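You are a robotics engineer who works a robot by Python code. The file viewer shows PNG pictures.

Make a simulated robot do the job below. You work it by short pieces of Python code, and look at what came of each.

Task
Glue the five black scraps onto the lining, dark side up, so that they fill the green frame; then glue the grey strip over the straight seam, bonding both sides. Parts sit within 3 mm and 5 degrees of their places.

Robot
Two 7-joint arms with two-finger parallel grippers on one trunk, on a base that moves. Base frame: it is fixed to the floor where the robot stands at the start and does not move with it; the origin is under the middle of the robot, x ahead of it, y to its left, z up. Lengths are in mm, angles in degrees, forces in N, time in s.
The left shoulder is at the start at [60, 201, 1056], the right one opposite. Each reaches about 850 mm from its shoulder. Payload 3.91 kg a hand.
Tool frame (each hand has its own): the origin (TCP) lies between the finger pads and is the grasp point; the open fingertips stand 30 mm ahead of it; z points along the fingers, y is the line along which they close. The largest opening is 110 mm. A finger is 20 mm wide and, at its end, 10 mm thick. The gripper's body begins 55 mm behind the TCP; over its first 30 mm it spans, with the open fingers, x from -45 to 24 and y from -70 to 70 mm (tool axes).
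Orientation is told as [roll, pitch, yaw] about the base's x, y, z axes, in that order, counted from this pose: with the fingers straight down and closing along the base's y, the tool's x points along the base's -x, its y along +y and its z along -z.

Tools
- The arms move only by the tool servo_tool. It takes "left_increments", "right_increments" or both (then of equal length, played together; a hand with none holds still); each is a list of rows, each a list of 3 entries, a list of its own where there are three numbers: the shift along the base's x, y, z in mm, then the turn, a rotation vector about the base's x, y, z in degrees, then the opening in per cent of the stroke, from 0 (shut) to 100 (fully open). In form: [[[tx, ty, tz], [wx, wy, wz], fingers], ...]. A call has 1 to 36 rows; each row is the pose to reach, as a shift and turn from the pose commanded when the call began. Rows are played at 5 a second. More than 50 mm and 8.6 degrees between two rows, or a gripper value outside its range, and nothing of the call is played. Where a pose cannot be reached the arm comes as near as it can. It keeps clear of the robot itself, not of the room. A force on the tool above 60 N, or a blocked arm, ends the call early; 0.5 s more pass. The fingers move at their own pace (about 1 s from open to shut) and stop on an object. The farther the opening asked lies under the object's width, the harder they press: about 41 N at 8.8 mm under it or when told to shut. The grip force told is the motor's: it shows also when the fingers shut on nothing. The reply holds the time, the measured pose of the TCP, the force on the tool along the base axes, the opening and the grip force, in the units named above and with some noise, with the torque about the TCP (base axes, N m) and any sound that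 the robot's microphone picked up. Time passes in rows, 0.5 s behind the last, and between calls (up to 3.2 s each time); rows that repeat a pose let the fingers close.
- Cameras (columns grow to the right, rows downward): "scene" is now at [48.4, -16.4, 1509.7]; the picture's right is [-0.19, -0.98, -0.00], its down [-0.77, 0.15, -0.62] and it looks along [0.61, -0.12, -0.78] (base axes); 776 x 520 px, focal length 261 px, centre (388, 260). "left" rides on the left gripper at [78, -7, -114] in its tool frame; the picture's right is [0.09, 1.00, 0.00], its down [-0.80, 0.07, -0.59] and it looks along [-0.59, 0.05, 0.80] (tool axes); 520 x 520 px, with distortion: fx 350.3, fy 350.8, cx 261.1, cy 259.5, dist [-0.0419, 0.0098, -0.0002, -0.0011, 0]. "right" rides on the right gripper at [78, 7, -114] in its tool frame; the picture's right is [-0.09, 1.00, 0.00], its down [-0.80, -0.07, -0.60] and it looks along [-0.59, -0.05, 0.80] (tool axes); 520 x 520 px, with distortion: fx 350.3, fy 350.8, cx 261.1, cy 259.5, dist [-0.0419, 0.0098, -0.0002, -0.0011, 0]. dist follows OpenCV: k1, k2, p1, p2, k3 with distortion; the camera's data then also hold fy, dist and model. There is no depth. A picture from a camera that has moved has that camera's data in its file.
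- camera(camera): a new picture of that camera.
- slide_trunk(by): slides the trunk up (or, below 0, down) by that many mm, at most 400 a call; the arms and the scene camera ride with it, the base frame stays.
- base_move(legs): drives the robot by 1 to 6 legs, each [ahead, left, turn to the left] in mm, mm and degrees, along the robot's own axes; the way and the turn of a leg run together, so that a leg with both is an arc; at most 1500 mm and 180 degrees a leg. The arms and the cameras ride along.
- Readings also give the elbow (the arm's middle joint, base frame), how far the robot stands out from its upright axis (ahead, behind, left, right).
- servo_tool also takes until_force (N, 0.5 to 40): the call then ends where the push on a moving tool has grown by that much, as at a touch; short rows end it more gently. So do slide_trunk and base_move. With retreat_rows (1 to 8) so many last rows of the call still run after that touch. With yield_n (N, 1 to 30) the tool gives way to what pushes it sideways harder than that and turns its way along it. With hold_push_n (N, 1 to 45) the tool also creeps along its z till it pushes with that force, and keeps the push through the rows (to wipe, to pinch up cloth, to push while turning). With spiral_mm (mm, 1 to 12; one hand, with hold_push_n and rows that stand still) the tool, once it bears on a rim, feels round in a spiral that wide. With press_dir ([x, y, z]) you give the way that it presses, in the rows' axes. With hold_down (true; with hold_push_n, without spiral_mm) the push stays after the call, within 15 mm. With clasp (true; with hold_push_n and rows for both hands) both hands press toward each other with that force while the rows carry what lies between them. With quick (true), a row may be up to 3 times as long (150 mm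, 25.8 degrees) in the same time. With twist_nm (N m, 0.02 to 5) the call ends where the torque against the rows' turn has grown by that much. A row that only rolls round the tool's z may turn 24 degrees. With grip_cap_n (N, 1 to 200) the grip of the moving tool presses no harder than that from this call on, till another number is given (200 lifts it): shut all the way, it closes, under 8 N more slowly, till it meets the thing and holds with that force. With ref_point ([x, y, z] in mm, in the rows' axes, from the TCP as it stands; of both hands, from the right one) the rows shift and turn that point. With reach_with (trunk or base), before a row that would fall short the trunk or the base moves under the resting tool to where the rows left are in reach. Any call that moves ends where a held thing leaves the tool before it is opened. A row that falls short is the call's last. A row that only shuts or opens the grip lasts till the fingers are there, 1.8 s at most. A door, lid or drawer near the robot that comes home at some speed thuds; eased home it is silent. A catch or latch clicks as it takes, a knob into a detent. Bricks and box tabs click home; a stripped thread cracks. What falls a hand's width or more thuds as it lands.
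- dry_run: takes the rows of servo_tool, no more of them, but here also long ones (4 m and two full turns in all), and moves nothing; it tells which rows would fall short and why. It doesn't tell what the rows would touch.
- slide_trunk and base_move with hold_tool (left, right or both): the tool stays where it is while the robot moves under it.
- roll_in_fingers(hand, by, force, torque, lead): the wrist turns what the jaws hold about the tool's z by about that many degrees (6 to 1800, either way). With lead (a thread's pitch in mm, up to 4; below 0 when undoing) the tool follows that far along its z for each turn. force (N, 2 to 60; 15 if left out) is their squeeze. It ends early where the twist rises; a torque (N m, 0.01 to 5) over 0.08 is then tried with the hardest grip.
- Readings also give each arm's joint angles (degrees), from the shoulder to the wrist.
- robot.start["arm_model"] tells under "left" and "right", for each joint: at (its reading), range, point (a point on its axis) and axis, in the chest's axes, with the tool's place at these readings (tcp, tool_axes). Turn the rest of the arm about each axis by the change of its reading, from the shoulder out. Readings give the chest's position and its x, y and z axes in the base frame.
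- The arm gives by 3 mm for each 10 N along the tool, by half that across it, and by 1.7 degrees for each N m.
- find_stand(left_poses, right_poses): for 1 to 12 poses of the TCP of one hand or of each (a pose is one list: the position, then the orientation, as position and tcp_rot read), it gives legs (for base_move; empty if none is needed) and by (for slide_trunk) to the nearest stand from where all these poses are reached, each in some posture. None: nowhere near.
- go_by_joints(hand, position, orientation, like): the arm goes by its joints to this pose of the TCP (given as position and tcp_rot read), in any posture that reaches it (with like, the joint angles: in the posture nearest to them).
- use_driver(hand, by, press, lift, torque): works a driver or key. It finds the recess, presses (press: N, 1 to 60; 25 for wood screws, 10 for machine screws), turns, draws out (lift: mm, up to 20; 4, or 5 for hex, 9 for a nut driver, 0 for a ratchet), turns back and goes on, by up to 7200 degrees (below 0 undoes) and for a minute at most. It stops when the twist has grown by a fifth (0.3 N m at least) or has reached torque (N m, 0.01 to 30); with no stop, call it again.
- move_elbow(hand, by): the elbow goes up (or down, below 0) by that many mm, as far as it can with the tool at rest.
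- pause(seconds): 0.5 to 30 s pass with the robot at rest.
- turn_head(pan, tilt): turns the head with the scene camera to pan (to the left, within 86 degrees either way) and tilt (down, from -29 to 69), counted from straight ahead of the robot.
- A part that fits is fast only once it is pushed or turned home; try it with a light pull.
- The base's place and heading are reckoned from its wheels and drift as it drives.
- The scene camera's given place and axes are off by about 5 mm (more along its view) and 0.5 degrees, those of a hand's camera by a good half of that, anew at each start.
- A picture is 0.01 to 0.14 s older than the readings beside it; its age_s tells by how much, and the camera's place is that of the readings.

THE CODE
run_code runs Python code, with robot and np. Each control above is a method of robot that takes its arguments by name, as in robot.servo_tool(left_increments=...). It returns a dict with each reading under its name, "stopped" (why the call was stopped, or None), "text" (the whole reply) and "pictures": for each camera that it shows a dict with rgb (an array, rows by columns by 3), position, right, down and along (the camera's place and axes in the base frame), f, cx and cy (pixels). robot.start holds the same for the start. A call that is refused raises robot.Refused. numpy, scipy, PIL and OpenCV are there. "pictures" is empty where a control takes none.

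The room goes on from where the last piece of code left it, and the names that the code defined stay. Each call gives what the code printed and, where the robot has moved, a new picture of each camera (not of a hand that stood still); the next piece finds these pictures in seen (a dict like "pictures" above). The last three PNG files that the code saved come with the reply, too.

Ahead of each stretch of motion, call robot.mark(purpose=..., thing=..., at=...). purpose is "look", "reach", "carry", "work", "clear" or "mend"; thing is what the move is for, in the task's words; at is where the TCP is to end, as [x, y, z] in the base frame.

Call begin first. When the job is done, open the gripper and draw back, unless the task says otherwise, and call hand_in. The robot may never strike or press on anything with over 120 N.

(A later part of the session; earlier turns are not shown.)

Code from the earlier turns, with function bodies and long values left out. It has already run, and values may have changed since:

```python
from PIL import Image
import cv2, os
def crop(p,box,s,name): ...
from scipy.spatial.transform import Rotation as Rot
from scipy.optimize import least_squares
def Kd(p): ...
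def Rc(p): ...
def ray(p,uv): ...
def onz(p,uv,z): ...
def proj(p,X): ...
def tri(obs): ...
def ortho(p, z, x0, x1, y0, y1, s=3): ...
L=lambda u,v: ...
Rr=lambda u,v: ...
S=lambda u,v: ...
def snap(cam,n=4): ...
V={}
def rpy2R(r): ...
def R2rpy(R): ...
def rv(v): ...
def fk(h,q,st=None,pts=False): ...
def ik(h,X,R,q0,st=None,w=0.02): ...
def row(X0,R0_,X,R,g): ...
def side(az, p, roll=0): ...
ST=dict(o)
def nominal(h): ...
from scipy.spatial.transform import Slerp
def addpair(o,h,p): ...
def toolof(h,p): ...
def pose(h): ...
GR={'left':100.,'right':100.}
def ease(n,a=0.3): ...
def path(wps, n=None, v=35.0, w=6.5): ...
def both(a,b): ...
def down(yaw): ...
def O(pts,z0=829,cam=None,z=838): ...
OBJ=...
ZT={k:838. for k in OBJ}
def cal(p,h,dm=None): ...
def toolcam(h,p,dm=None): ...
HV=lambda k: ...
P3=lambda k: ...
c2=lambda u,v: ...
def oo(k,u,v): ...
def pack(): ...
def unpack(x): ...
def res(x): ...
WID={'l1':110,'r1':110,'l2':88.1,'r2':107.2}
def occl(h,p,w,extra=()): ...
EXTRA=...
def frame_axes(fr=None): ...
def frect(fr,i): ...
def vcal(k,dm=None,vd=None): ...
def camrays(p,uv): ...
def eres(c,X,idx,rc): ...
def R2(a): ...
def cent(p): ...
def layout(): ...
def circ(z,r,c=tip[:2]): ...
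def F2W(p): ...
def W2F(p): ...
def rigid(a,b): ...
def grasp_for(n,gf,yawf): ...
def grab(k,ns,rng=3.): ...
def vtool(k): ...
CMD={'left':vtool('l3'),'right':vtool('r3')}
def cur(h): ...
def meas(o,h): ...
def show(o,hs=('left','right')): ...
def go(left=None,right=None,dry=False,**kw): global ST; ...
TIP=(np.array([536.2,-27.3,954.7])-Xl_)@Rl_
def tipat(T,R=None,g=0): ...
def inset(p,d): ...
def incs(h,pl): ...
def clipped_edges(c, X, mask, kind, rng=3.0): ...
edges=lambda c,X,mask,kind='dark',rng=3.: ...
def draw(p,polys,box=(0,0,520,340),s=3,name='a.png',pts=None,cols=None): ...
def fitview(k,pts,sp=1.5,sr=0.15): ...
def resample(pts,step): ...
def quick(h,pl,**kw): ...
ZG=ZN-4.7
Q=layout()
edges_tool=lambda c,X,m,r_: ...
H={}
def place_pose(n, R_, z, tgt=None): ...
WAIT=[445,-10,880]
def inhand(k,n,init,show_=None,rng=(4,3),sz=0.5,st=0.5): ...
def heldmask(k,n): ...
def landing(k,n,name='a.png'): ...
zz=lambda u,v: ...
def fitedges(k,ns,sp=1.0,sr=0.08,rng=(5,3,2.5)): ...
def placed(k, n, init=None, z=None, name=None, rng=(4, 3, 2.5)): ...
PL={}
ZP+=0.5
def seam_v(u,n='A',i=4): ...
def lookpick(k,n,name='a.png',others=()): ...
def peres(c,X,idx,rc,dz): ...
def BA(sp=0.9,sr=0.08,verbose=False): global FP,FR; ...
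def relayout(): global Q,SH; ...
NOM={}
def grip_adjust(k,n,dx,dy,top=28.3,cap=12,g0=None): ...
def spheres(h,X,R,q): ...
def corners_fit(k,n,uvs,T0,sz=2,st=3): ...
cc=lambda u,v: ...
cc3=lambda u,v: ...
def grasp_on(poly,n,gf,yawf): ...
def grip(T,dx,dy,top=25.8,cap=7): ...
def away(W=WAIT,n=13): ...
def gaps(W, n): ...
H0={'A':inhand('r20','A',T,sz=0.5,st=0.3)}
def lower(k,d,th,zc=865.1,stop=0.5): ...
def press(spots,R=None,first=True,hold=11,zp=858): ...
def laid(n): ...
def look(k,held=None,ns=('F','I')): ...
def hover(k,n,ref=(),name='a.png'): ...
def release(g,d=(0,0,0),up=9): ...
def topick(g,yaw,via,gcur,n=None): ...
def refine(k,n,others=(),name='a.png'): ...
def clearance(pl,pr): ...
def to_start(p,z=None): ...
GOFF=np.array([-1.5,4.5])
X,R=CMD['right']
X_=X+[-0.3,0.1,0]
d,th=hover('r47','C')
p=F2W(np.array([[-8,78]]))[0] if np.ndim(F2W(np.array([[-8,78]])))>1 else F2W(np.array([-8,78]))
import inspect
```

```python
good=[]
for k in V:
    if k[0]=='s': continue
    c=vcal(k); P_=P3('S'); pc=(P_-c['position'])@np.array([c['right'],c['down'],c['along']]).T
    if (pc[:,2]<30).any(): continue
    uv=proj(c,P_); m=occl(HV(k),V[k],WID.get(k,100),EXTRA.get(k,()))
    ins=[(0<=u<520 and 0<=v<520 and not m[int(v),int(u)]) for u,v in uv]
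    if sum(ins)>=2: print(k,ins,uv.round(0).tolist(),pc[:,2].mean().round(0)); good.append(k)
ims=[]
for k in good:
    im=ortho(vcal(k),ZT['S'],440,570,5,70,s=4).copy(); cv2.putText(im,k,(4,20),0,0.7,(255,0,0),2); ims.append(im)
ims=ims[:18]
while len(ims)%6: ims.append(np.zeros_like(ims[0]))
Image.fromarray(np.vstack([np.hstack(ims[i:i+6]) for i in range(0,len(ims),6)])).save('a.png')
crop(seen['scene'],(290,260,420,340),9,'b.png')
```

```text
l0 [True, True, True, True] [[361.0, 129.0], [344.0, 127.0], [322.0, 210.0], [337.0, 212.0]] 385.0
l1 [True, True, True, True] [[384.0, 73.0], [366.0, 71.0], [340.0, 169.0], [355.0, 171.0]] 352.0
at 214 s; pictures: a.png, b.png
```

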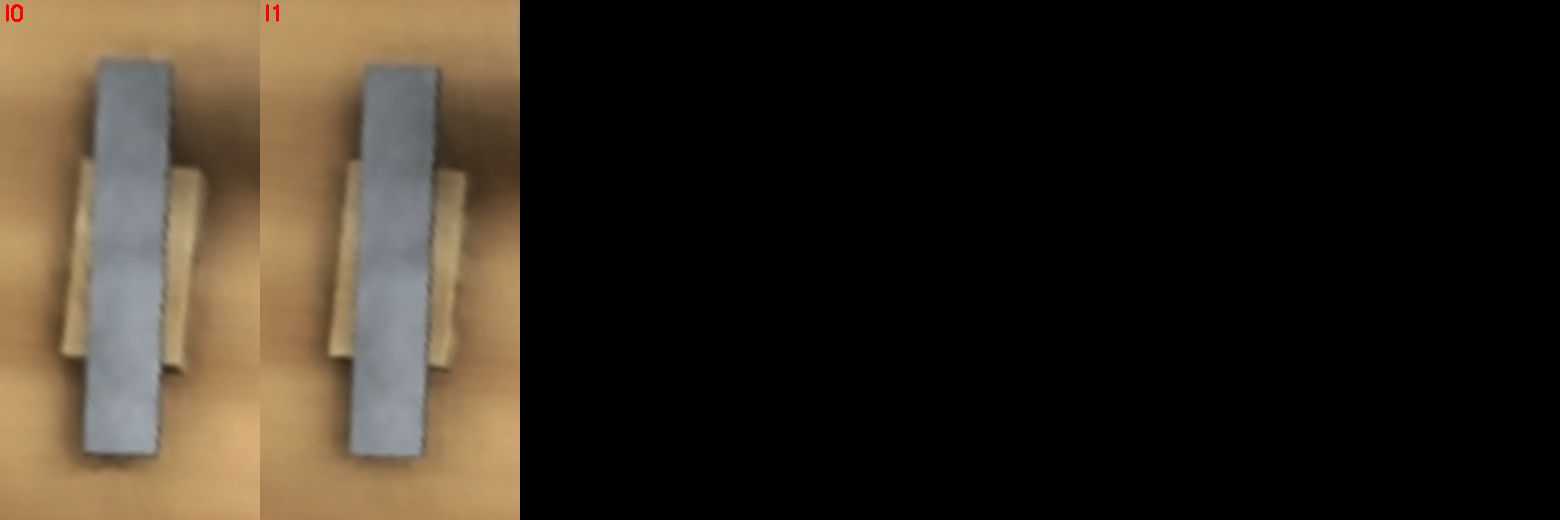

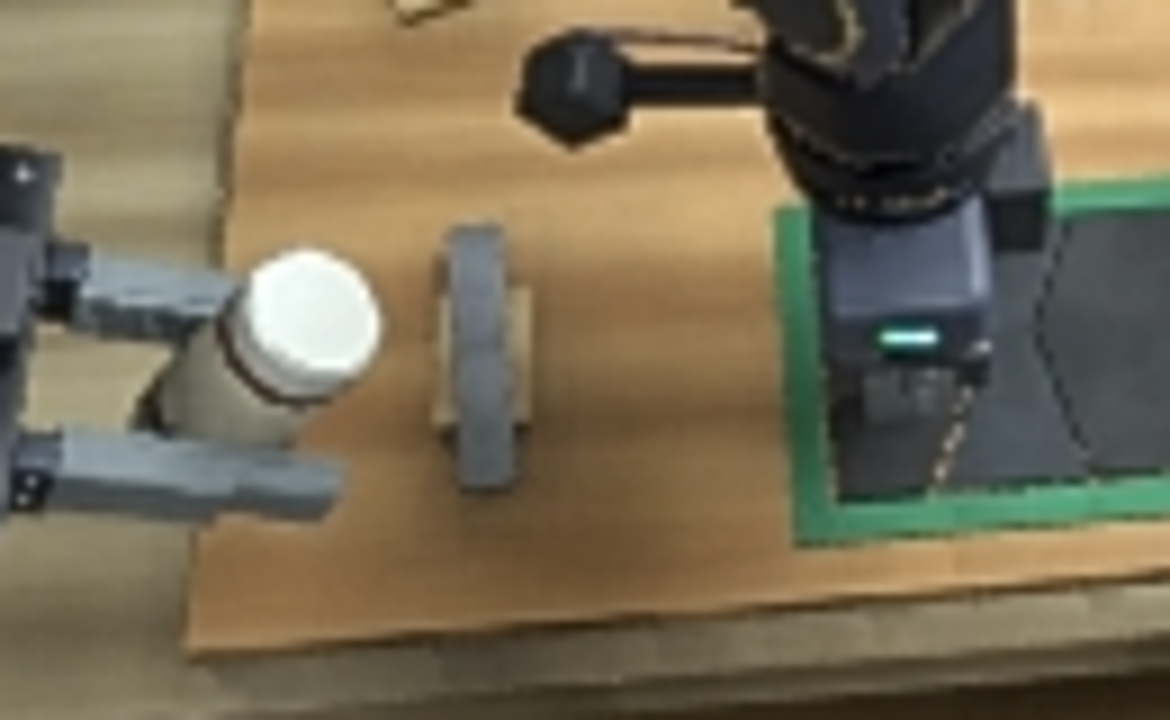

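```python
print({n:NOM[n].round(1).tolist() for n in NOM}); print(WAIT)
S0=OBJ['S']; cS=S0.mean(0); ax=(S0[2]+S0[3]-S0[0]-S0[1])/2; yS=np.degrees(np.arctan2(ax[1],ax[0])); print(cS,np.linalg.norm(ax),yS)
X,R=CMD['right']; Rg=down(yS-90); g0=GR['right']
pr=[(np.r_[X[:2],866],R,g0)]+path([(np.r_[X[:2],867],R,g0),(np.r_[X[:2]+(cS-X[:2])*0.06,886],R,g0),(np.r_[(X[:2]+cS)/2,900],Slerp([0,1],Rot.from_matrix([R,Rg]))(0.5).as_matrix(),100),(np.r_[cS,884],Rg,100)],n=13)
pr=[(a,b,g0 if i<2 else 100) for i,(a,b,c_) in enumerate(pr)]
for WS in ([450,235,885],[450,255,885]):
    pl=path([cur('left'),tipat(np.array(WS,float))],n=10); pl=pl+[pl[-1]]*(len(pr)-len(pl))
    print(WS,clearance(pl,pr)); clearance([pl[-1]],[(np.r_[cS,867],Rg,100)])
o=go(pl,pr,dry=True)
```

```text
{'A': [[-49.5, -12.4], [-49.2, -99.2], [-12.3, -99.3], [10.5, -65.8], [-4.2, -20.6]], 'D': [[-10.8, -99.1], [49.4, -99.3], [49.4, -30.3], [-3.2, -20.7], [11.6, -65.8]], 'E': [[-49.2, 18.7], [-49.2, -11.4], [49.2, -29.1], [49.4, 11.6], [5.6, 30.5]], 'B': [[49.0, 13.1], [49.2, 71.1], [-11.9, 51.4], [-49.2, 68.0], [-49.2, 19.8], [6.2, 31.6]], 'C': [[-48.9, 99.1], [-49.6, 69.3], [-12.2, 52.5], [49.3, 72.3], [49.3, 99.3]]}
[445, -10, 880]
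[505.02  36.73] 97.75581315182595 -2.1971925148558773
clearance [44, 50, 61, 70, 75, 75, 74, 72, 68, 59, 50, 43, 39, 38]
[450, 235, 885] 37.91394710234462
clearance [33]
clearance [44, 52, 65, 77, 83, 86, 87, 87, 83, 74, 64, 55, 51, 49]
[450, 255, 885] 44.18537524575302
clearance [45]
dry: every row is in reach
at 214 s; pictures: scene
```

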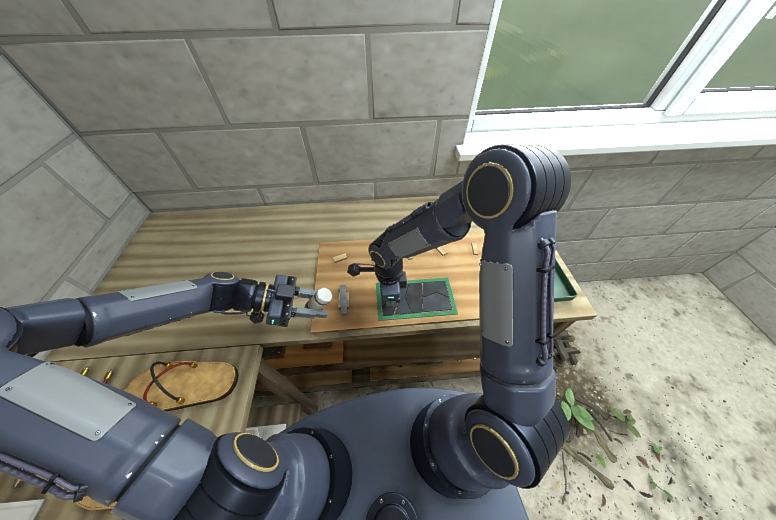

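```python
robot.mark(purpose="reach",thing="grey strip",at=[float(cS[0]),float(cS[1]),867.0])
WS=np.array([450,252,885.]); pl=path([cur('left'),tipat(WS)],n=10); pl=pl+[pl[-1]]*(len(pr)-len(pl))
o=go(pl,pr)
V['r49']=snap('right'); WID['r49']=ST['right_grip_width']
draw(vcal('r49'),[P3('S')],box=(60,60,460,320),s=3,name='a.png')
crop(V['r49'],(100,120,420,300),4,'b.png')
```

```text
t 217.7 stopped None
  left [444.4 209.7 942.8] err [-1.4  0.5  0.5] [-0.1  0.4 -0.1] F [-0.3, 0.2, -1.4] T [0.04, 0.0, -0.02] w 37.2 gf 10.5 q [  53.   39.   32.  103.   20.   69. -129.] el [ 244.  444. 1244.]
  right [504.2  37.3 883.7] err [-0.8  0.6 -0.3] [-0.1 -0.1 -0.2] F [-0.4, -0.2, 0.2] T [-0.02, 0.02, -0.03] w 109.5 gf 0.1 q [-32.  54.  -0.  90. -22.  49. 141.] el [ 347. -141. 1292.]
at 218 s; pictures: scene, right, left, a.png, b.png
```

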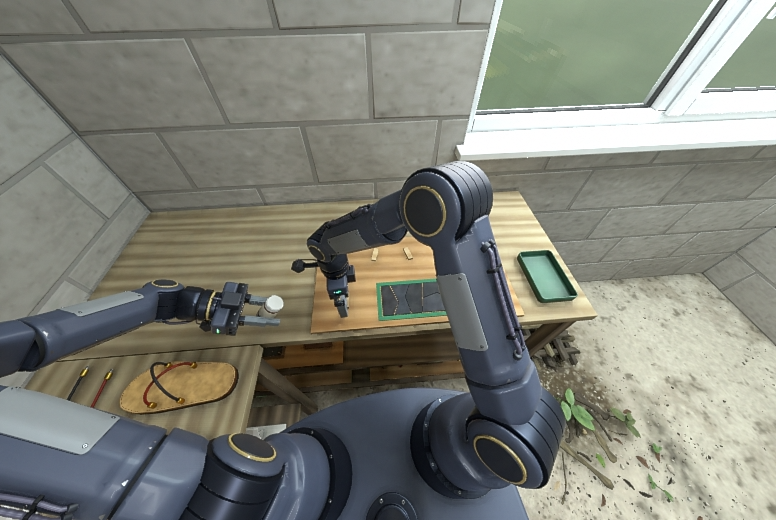

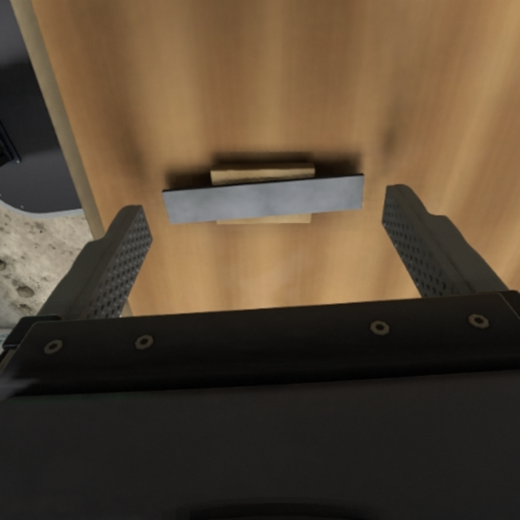

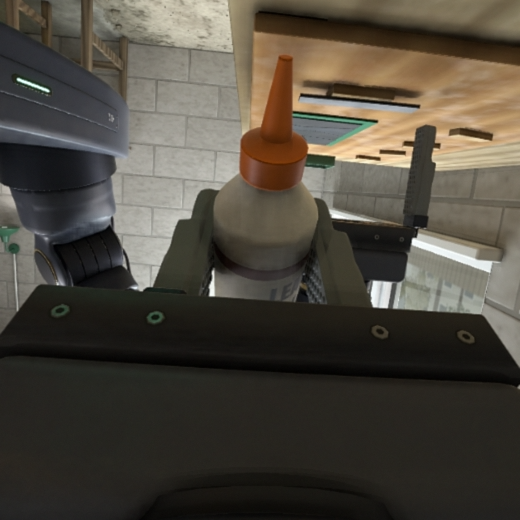

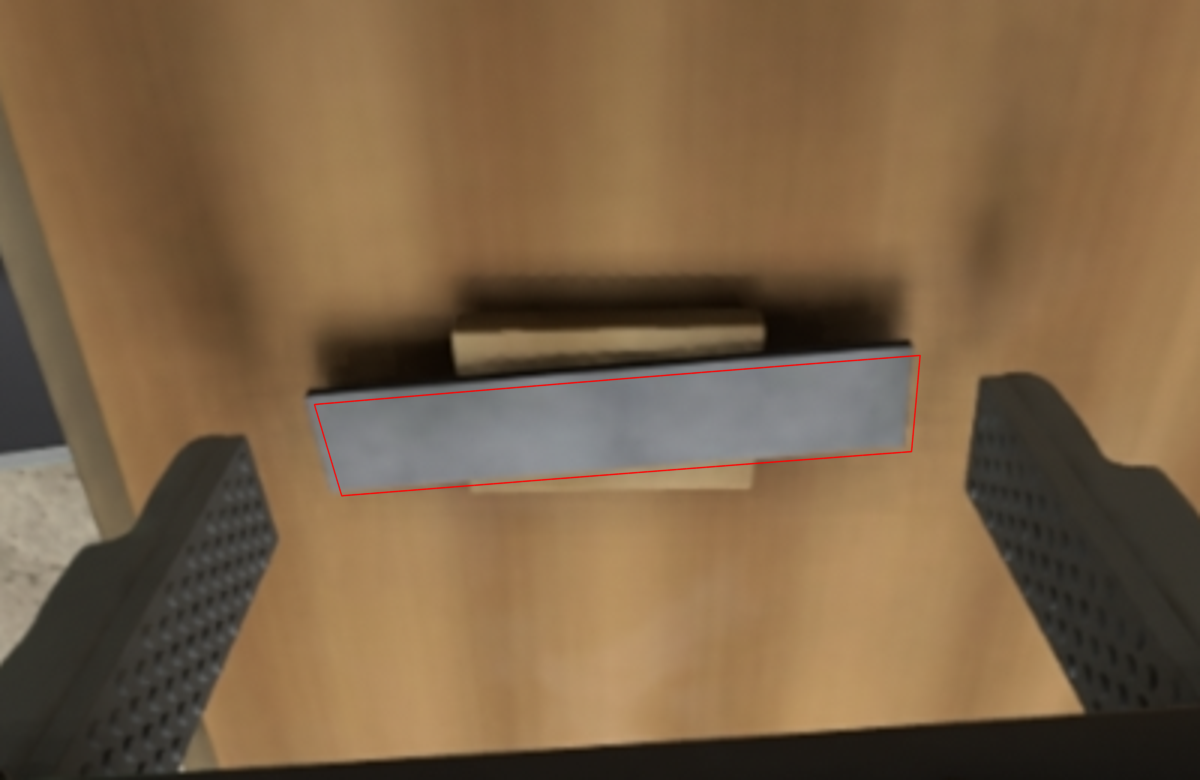

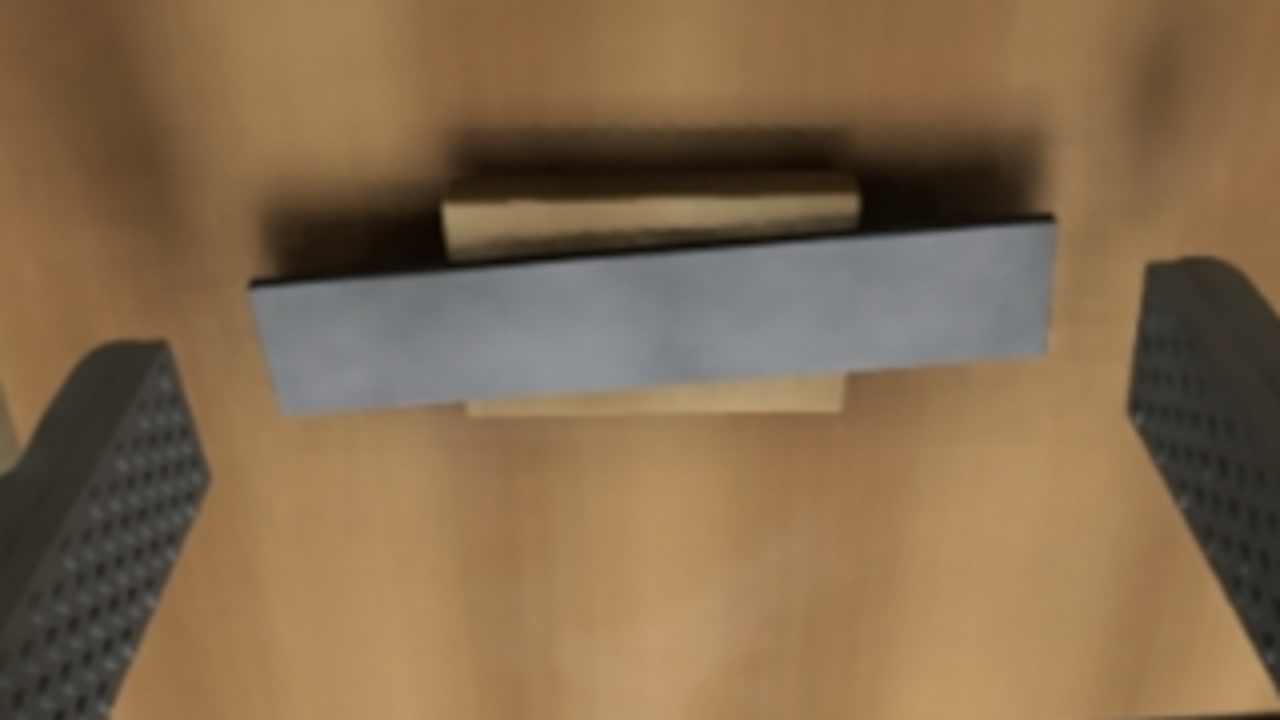

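```python
V['l49']=snap('left'); WID['l49']=ST['left_grip_width']
draw(vcal('l49'),[P3('S'),P3('F')],box=(280,70,460,160),s=8,name='a.png')
crop(V['l49'],(280,70,460,160),8,'b.png')
```

```text
['crop', 'Kd', 'Rc', 'ray', 'onz', 'proj', 'tri', 'ortho', 'L', 'Rr', 'S', 'snap', 'rpy2R', 'R2rpy', 'rv', 'fk', 'ik', 'row', 'side', 'nominal', 'addpair', 'toolof', 'pose', 'ease', 'path', 'both', 'incs', 'show', 'go', 'cur', 'down', 'O', 'cal', 'toolcam', 'HV', 'draw', 'P3', 'c2', 'oo', 'pack', 'unpack', 'res', 'occl', 'edges', 'grab', 'frame_axes', 'frect', 'vcal', 'camrays', 'eres', 'BA', 'R2', 'cent', 'layout', 'f', 'circ', 'F2W', 'W2F', 'rigid', 'grasp_for', 'vtool', 'meas', 'tipat', 'inset', 'clipped_edges', 'fitview', 'resample', 'quick', 'inhand', 'edges_tool', 'place_pose', 'heldmask', 'fitedges', 'landing', 'zz', 'look', 'placed', 'seam_v', 'lookpick', '_eres', 'peres', 'relayout', 'grip_adjust', 'spheres', 'clearance', 'to_start', 'corners_fit', 'cc', 'cc3', 'grasp_on', 'grip', 'away', 'gaps', 'hover', 'lower', 'release', 'press', 'laid', 'topick', 'refine']
at 218 s; pictures: a.png, b.png
```

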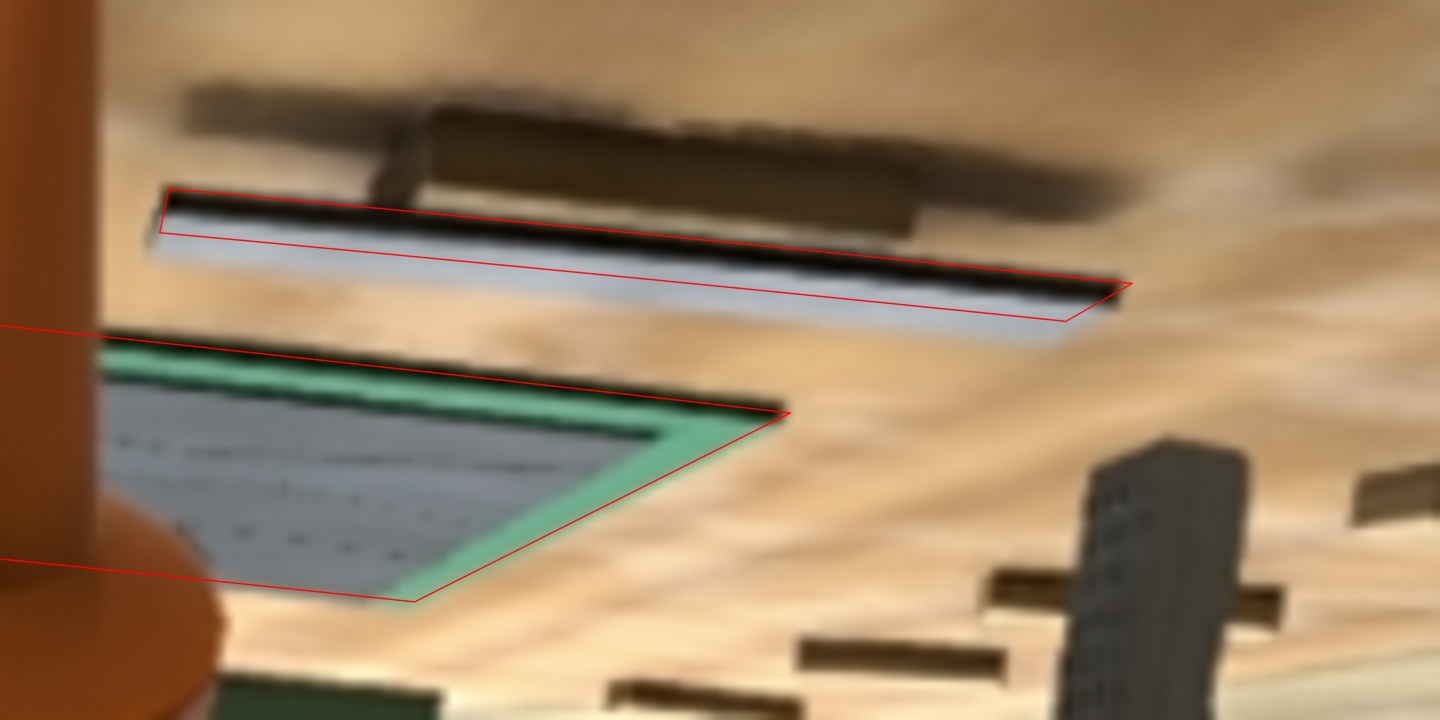

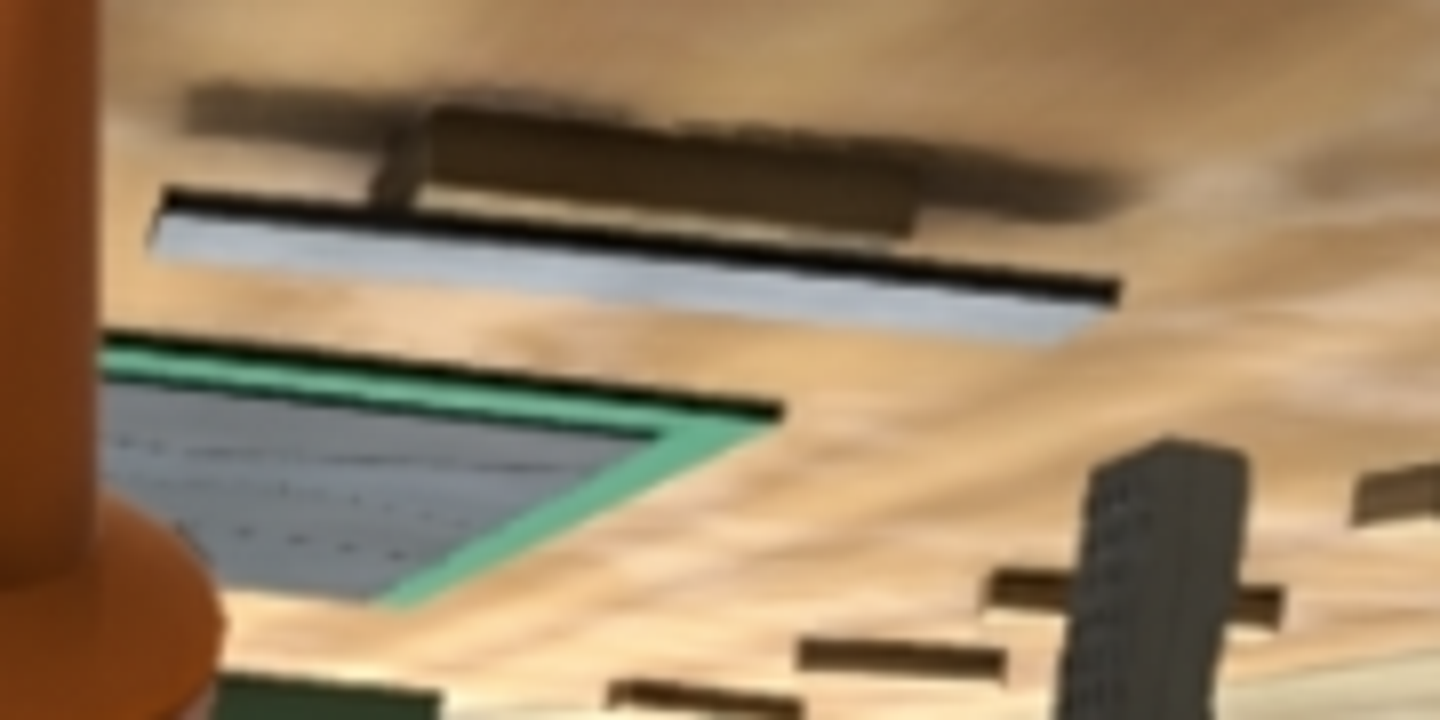

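```python
k='r49'; c=vcal(k)
uv=(np.array([[253,289],[284,416],[1046,354],[1054,221]])+.5)/4-.5+[100,120]
def bp(c,uv,z):
    r=camrays(c,uv)@np.array([c['right'],c['down'],c['along']]); return c['position']+r*((z-c['position'][2])/r[:,2:3])
rect=lambda x:np.array([[-1,1],[-1,-1],[1,-1],[1,1]])*[x[3]/2,x[4]/2]@R2(x[2]).T+x[:2]
def fitrect(k,z,x0,rng=(3,2.5),c=None):
    c=vcal(k) if c is None else c; m=occl(HV(k),V[k],WID[k]); x=np.array(x0,float)
    for r_ in rng:
        e=edges(c,np.c_[rect(x),[z]*4],m,'dark',r_); idx=np.array([a[0] for a in e]); rc=camrays(V[k],[a[1] for a in e]); w=1/np.sqrt(np.maximum(np.bincount(idx)[idx]/2,1))
        x=least_squares(lambda x:eres(c,np.c_[rect(x),[z]*4],idx,rc)*w,x,loss='soft_l1',f_scale=.2).x
    r=eres(c,np.c_[rect(x),[z]*4],idx,rc); print(k,z,x,[(int(i),int((idx==i).sum()),round(float(np.median(r[idx==i])),2)) for i in np.unique(idx)]); return x,e
for z in (840.5,841.5,842.5):
    W=bp(c,uv,z); x0=np.r_[W[:,:2].mean(0),yS,97.7,18]; x,e=fitrect(k,z,x0)
# side view: correct its pose on the frame, then see the strip's height
cl=vcal('l49'); f8=lambda a:(np.array(a)+.5)/8-.5+[280,70]
print('frame corner meas',f8([[783,421]]),proj(cl,P3('F')).round(1).tolist())
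x,e=fitrect(k,841.5,x0)
for z in (841.5,842.5,843.5): print(z,proj(cl,np.c_[rect(x),[z]*4]).round(1).tolist())
print('meas',f8([[162,211],[152,259],[1057,347],[1119,308]]).round(1).tolist(),'bottom',f8([[165,186],[1122,281]]).round(1).tolist())
draw(c,[np.c_[rect(x),[841.5]*4]],box=(130,140,400,250),s=5,name='a.png',pts=[a[1] for a in e])
```

```text
r49 840.5 [503.81  37.74  -2.14  98.24  18.2 ] [(0, 14, 0.0), (1, 93, -0.01), (2, 14, -0.04), (3, 99, -0.0)]
r49 841.5 [503.86  38.25  -2.14  97.61  18.08] [(0, 14, -0.0), (1, 93, -0.01), (2, 14, -0.04), (3, 99, -0.0)]
r49 842.5 [503.91  38.76  -2.14  96.98  17.96] [(0, 14, 0.0), (1, 93, -0.01), (2, 14, -0.04), (3, 99, -0.0)]
frame corner meas [[377.44 122.19]] [[266.0, 108.8], [259.5, 137.4], [331.3, 144.7], [378.3, 121.1]]
r49 841.5 [503.86  38.25  -2.14  97.61  18.08] [(0, 14, -0.0), (1, 93, -0.01), (2, 14, -0.04), (3, 99, -0.0)]
841.5 [[299.5, 93.1], [297.9, 98.7], [411.7, 109.8], [420.3, 104.9]]
842.5 [[299.4, 94.4], [297.8, 100.0], [411.5, 111.1], [420.1, 106.2]]
843.5 [[299.3, 95.7], [297.7, 101.2], [411.3, 112.3], [419.9, 107.5]]
meas [[299.8, 95.9], [298.6, 101.9], [411.7, 112.9], [419.4, 108.1]] bottom [[300.2, 92.8], [419.8, 104.7]]
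at 218 s; pictures: a.png
```

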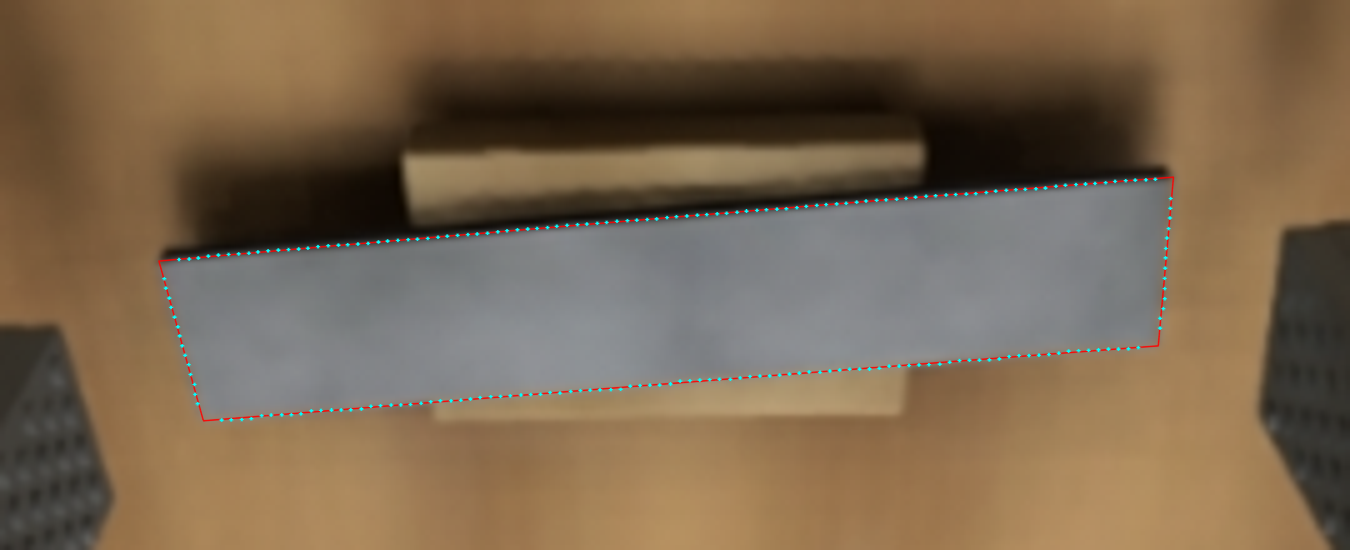

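```python
xS,e=fitrect('r49',842.2,x0); OBJ['S']=rect(xS); ZT['S']=842.2
Xv,Rv=vtool('r49'); T=(P3('S')-Xv)@Rv; print(T)
X,R=CMD['right']; d=T.mean(0)-[0,0,25.6]; Xg=X+R@d; print(Xg)
robot.mark(purpose="reach",thing="grey strip",at=[float(a) for a in Xg])
pr=path([(X,R,100),(Xg,R,100)],n=4)+[(Xg,R,100),(Xg,R,0),(Xg,R,0)]
o=go(right=pr,grip_cap_n=7)
V['r50']=snap('right'); WID['r50']=ST['right_grip_width']; H0['S']=T-d
H['S']=inhand('r50','S',H0['S'],'a.png',sz=2.0,st=0.5); print(H['S'])
```

```text
r49 842.2 [503.9   38.61  -2.14  97.18  18.  ] [(0, 14, -0.0), (1, 93, -0.01), (2, 14, -0.04), (3, 99, -0.0)]
[[  8.85 -48.75  40.99]
 [ -9.15 -48.7   41.  ]
 [ -8.86  48.48  41.29]
 [  9.13  48.43  41.28]]
[504.88  36.73 868.46]
t 220.7 stopped None
  right [504.9  36.3 869.3] err [ 0.1 -0.4  0.9] [ 0.1  0.1 -0.1] F [-0.7, 0.0, 0.3] T [0.01, 0.01, 0.04] w 97.4 gf 8.4 q [-31.  56.   0.  90. -23.  48. 141.] el [ 353. -142. 1285.]
  * left_mean force [0.02, -0.05, -0.99]
  * right_mean force [0.05, -0.08, -0.09]
inhand S [   0.06 -213.93   -0.     -0.01    0.      0.15] [(1, 17, -0.0), (3, 38, 0.0)]
[[   9.04 -262.52   25.45]
 [  -8.96 -262.51   25.47]
 [  -8.93 -165.34   25.75]
 [   9.07 -165.34   25.73]]
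at 221 s; pictures: scene, right, a.png
```

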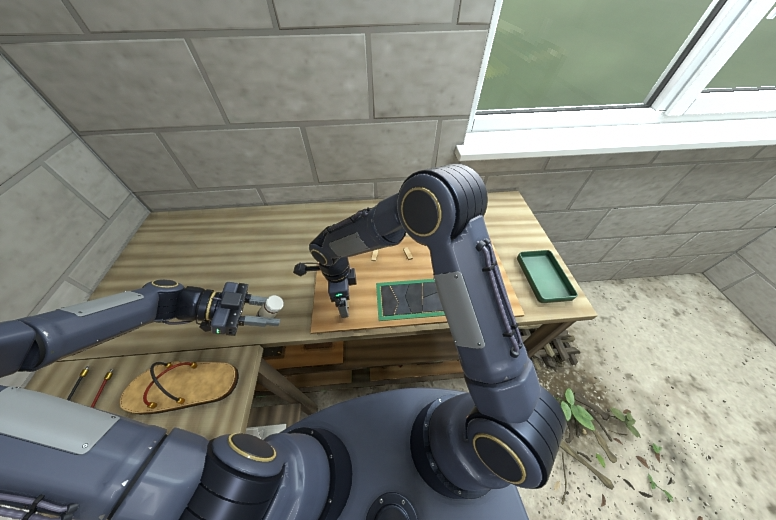

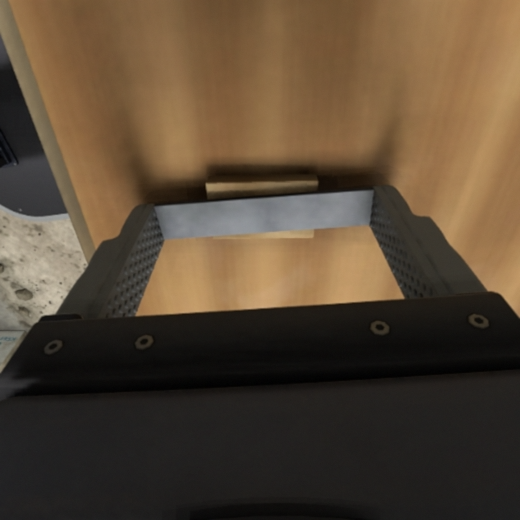

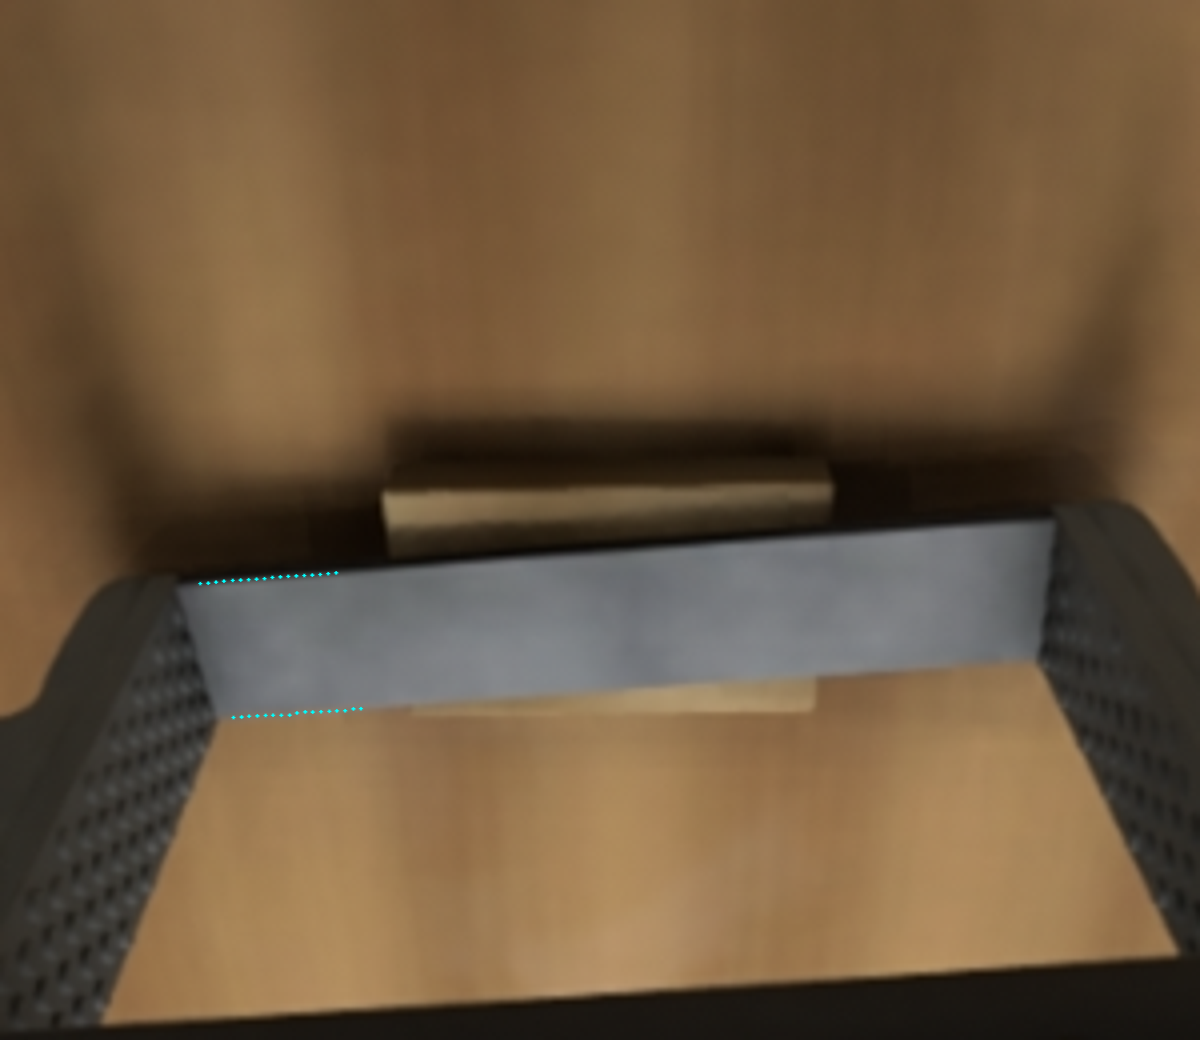

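```python
uv=(np.array([[179,586],[219,718],[1039,659],[1055,519]])+.5)/4-.5+[110,60]
ct=toolcam('right',V['r50'])
base=lambda L_:np.array([[9,-L_/2,0],[-9,-L_/2,0],[-9,L_/2,0],[9,L_/2,0]])
for L_ in (97.2,97.7,98.2):
    TT=lambda x:base(L_)@rv([0,0,x[3]]).T+x[:3]
    s=least_squares(lambda x:(proj(ct,TT(x))-uv).ravel(),[0,0,26,0]); print(L_,s.x,s.fun.round(1))
V['l50']=snap('left'); crop(V['l50'],(280,70,460,160),8,'b.png')
def inhandS(k,z=26.3,y=-0.1):
    c=toolcam('right',V[k]); m=occl('right',V[k],WID[k]+2); x=np.zeros(2); TT=lambda x:base(97.5)@rv([0,0,x[1]]).T+[x[0],y,z]
    for r_ in (3.5,2.5):
        e=[a for a in edges(c,TT(x),m,'dark',r_) if a[0] in (1,3)]; idx=np.array([a[0] for a in e]); rc=camrays(V[k],[a[1] for a in e])
        x=least_squares(lambda x:eres(c,TT(x),idx,rc)*np.where(idx==1,1,.5),x,loss='soft_l1',f_scale=.2).x
    r=eres(c,TT(x),idx,rc); print('strip in hand',x,[(int(i),int((idx==i).sum()),round(float(np.median(r[idx==i])),2)) for i in np.unique(idx)]); return TT(x)
H['S']=inhandS('r50'); H0['S']=H['S'].copy()
print(GOFF,ZG,TIP)
```

```text
97.2 [ 0.02  0.21 26.17  0.02] [ 0.1 -0.2 -0.   0.2 -0.   0.2 -0.  -0.2]
97.7 [-0.38  0.18 26.87  0.02] [ 0.1 -0.1 -0.1  0.1 -0.   0.1 -0.  -0.1]
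98.2 [-0.77  0.16 27.57  0.02] [ 0.1 -0.  -0.1  0.   0.  -0.  -0.  -0. ]
strip in hand [-0.07  0.09] [(1, 100, 0.04), (3, 105, 0.08)]
[-1.5  4.5] 835.0999999999999 [ 70.07  -0.35 -14.77]
at 221 s; pictures: b.png
```

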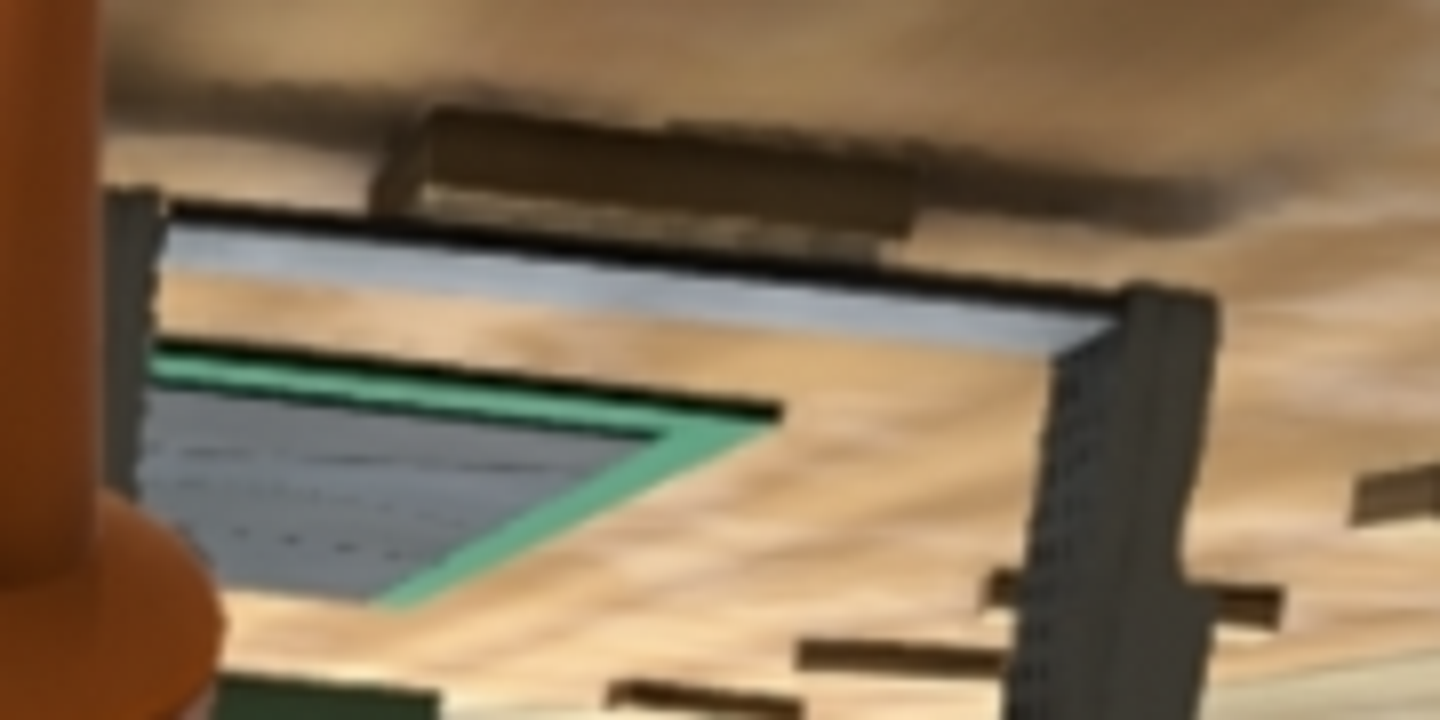

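```python
cQ=np.array([0.1,-21.05]); aQ=-10.2; eS=R2(aQ)@[1,0]; nS=R2(aQ)@[0,1]
Q['S']=rect(np.r_[cQ,aQ,97.5,18]); print(Q['S'])
H['S']=inhandS('r50',26.3,0.2); H0['S']=H['S'].copy()
XP,RP=place_pose('S',CMD['right'][1],867.); print(XP,R2rpy(RP))
sp=lambda s,o:cQ+s*eS+o*nS-GOFF
ZS=ZG+2.6
ends=[tipat(np.r_[F2W(sp(s,o))[0],ZS]) for s,o in ((-41,-4.3),(41,-4.3),(41,4.3),(-41,4.3))]
for wy,wz in ((-290,895),(-310,895),(-330,895),(-350,895)):
    print(wy,wz,end=' '); clearance(ends,[(np.array([XP[0]-10,wy,wz]),RP,0)]*4)
# has the nozzle stayed where it was in the hand?
ims=[np.array(Image.fromarray(V[k]['rgb']).crop((265,40,305,90)).resize((320,400),Image.BICUBIC)) for k in ('l32','l44','l45','l49','l50')]
Image.fromarray(np.hstack(ims)).save('a.png')
```

```text
[[-46.29  -3.56]
 [-49.47 -21.27]
 [ 46.49 -38.54]
 [ 49.67 -20.83]]
strip in hand [-0.07  0.09] [(1, 100, 0.03), (3, 105, 0.08)]
[ 470.03 -191.33  867.  ] [   0.     0.  -106.2]
-290 895 clearance [-12, -18, -15, -5]
-310 895 clearance [4, -10, -3, 12]
-330 895 clearance [23, 6, 14, 30]
-350 895 clearance [42, 24, 32, 49]
at 221 s; pictures: a.png
```

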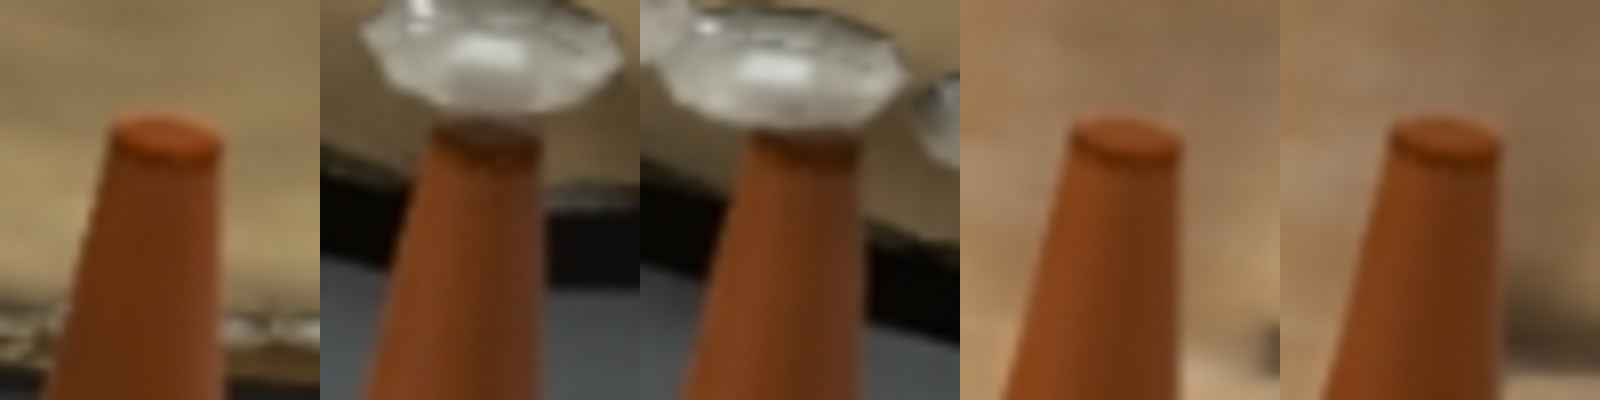

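```python
X,R=CMD['right']; XW=np.array([462,-362,890.]); sl=Slerp([0,1],Rot.from_matrix([R,RP]))
pr=path([(X,R,0),(X+[0,-2,18],R,0),(X+[-5,-55,36],sl(0.12).as_matrix(),0),(np.array([470,-280,900.]),sl(0.85).as_matrix(),0),(XW,RP,0)],n=21)
s0=np.r_[F2W(sp(-41,-4.3))[0],ZS]
pl=path([cur('left'),tipat(s0+[8,150,42]),tipat(s0+[0,24,25]),tipat(s0+[0,2,7]),tipat(s0)],n=25)
pl=[cur('left')]*2+pl; pr=pr+[pr[-1]]*(len(pl)-len(pr))
print(clearance(pl,pr)); print(np.array([a[0]+a[1]@TIP for a in pl]).round(0)[-10:])
print(np.linalg.norm(np.diff([a[0] for a in pr],axis=0),axis=1).round(0),np.linalg.norm(np.diff([a[0] for a in pl],axis=0),axis=1).round(0))
o=go(pl,pr,dry=True)
```

```text
clearance [44, 47, 49, 57, 71, 81, 87, 91, 94, 96, 98, 100, 102, 105, 107, 108, 106, 99, 89, 76, 65, 56, 52, 53, 50, 50, 50]
44.226042398430934
[[ 437.  -60.  879.]
 [ 435.  -86.  877.]
 [ 433. -111.  874.]
 [ 432. -134.  870.]
 [ 431. -153.  866.]
 [ 431. -168.  861.]
 [ 431. -180.  854.]
 [ 431. -186.  847.]
 [ 431. -188.  842.]
 [ 431. -189.  838.]]
[ 8.  8. 16. 27. 26. 26. 27. 27. 27. 27. 27. 27. 27. 27. 26. 23. 17. 12.  7.  5.  0.  0.  0.  0.  0.  0.] [ 0.  4.  6.  9. 13. 17. 21. 23. 24. 24. 24. 24. 24. 24. 24. 24. 25. 25. 25. 24. 20. 16. 14.  9.  5.  4.]
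dry: every row is in reach
at 221 s; pictures: scene
```

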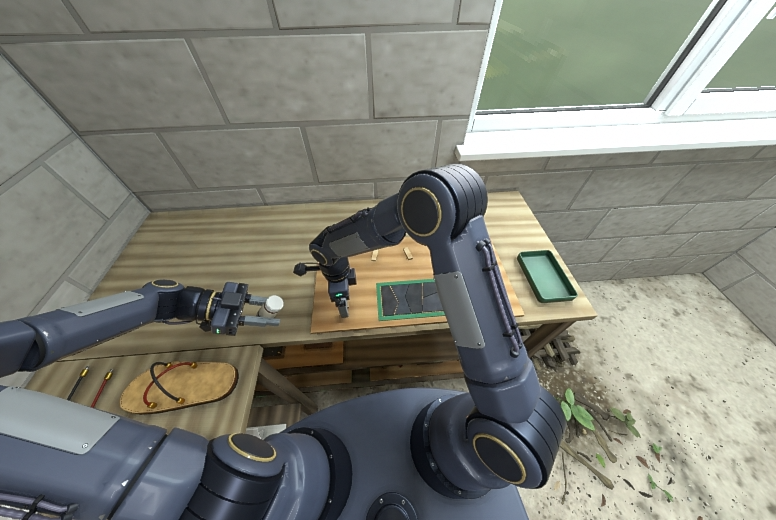

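```python
robot.mark(purpose="carry",thing="grey strip and glue bottle",at=[float(a) for a in pl[-1][0]])
o=go(pl,pr)
k='l51'; V[k]=snap('left'); WID[k]=ST['left_grip_width']
for n in PL: laid(n)
c=vcal(k)
draw(c,[P3('F'),P3('pE'),P3('pA'),P3('pD'),np.c_[F2W(Q['S']),[ZP]*4]],box=(120,0,520,200),s=4,name='a.png',cols=[(255,0,0),(0,255,0),(0,255,0),(0,255,0),(255,255,0)])
crop(V[k],(120,0,520,200),4,'b.png')
V['r51']=snap('right'); WID['r51']=ST['right_grip_width']; H['S']=inhandS('r51',26.3,0.2)
```

```text
t 227.3 stopped None
  left [ 425.2 -230.7  894. ] err [-1.3  0.8 -0.9] [-0.   0.4  0. ] F [0.0, 0.7, 0.0] T [0.04, 0.02, -0.01] w 37.2 gf 10.2 q [   2.   76.   43.  101.   32.    6. -117.] el [ 441.  234. 1129.]
  right [ 463.2 -362.2  890.9] err [ 1.2 -0.2  0.9] [ 0.   0.2 -0.1] F [-0.3, 0.3, -0.8] T [-0.01, -0.03, 0.01] w 97.4 gf 9.1 q [ 12.  26. -10. 108. -22.  41. 101.] el [ 257. -346. 1334.]
strip in hand [-0.04  0.11] [(1, 100, 0.02), (3, 105, 0.04)]
at 227 s; pictures: scene, right, left, a.png, b.png
```

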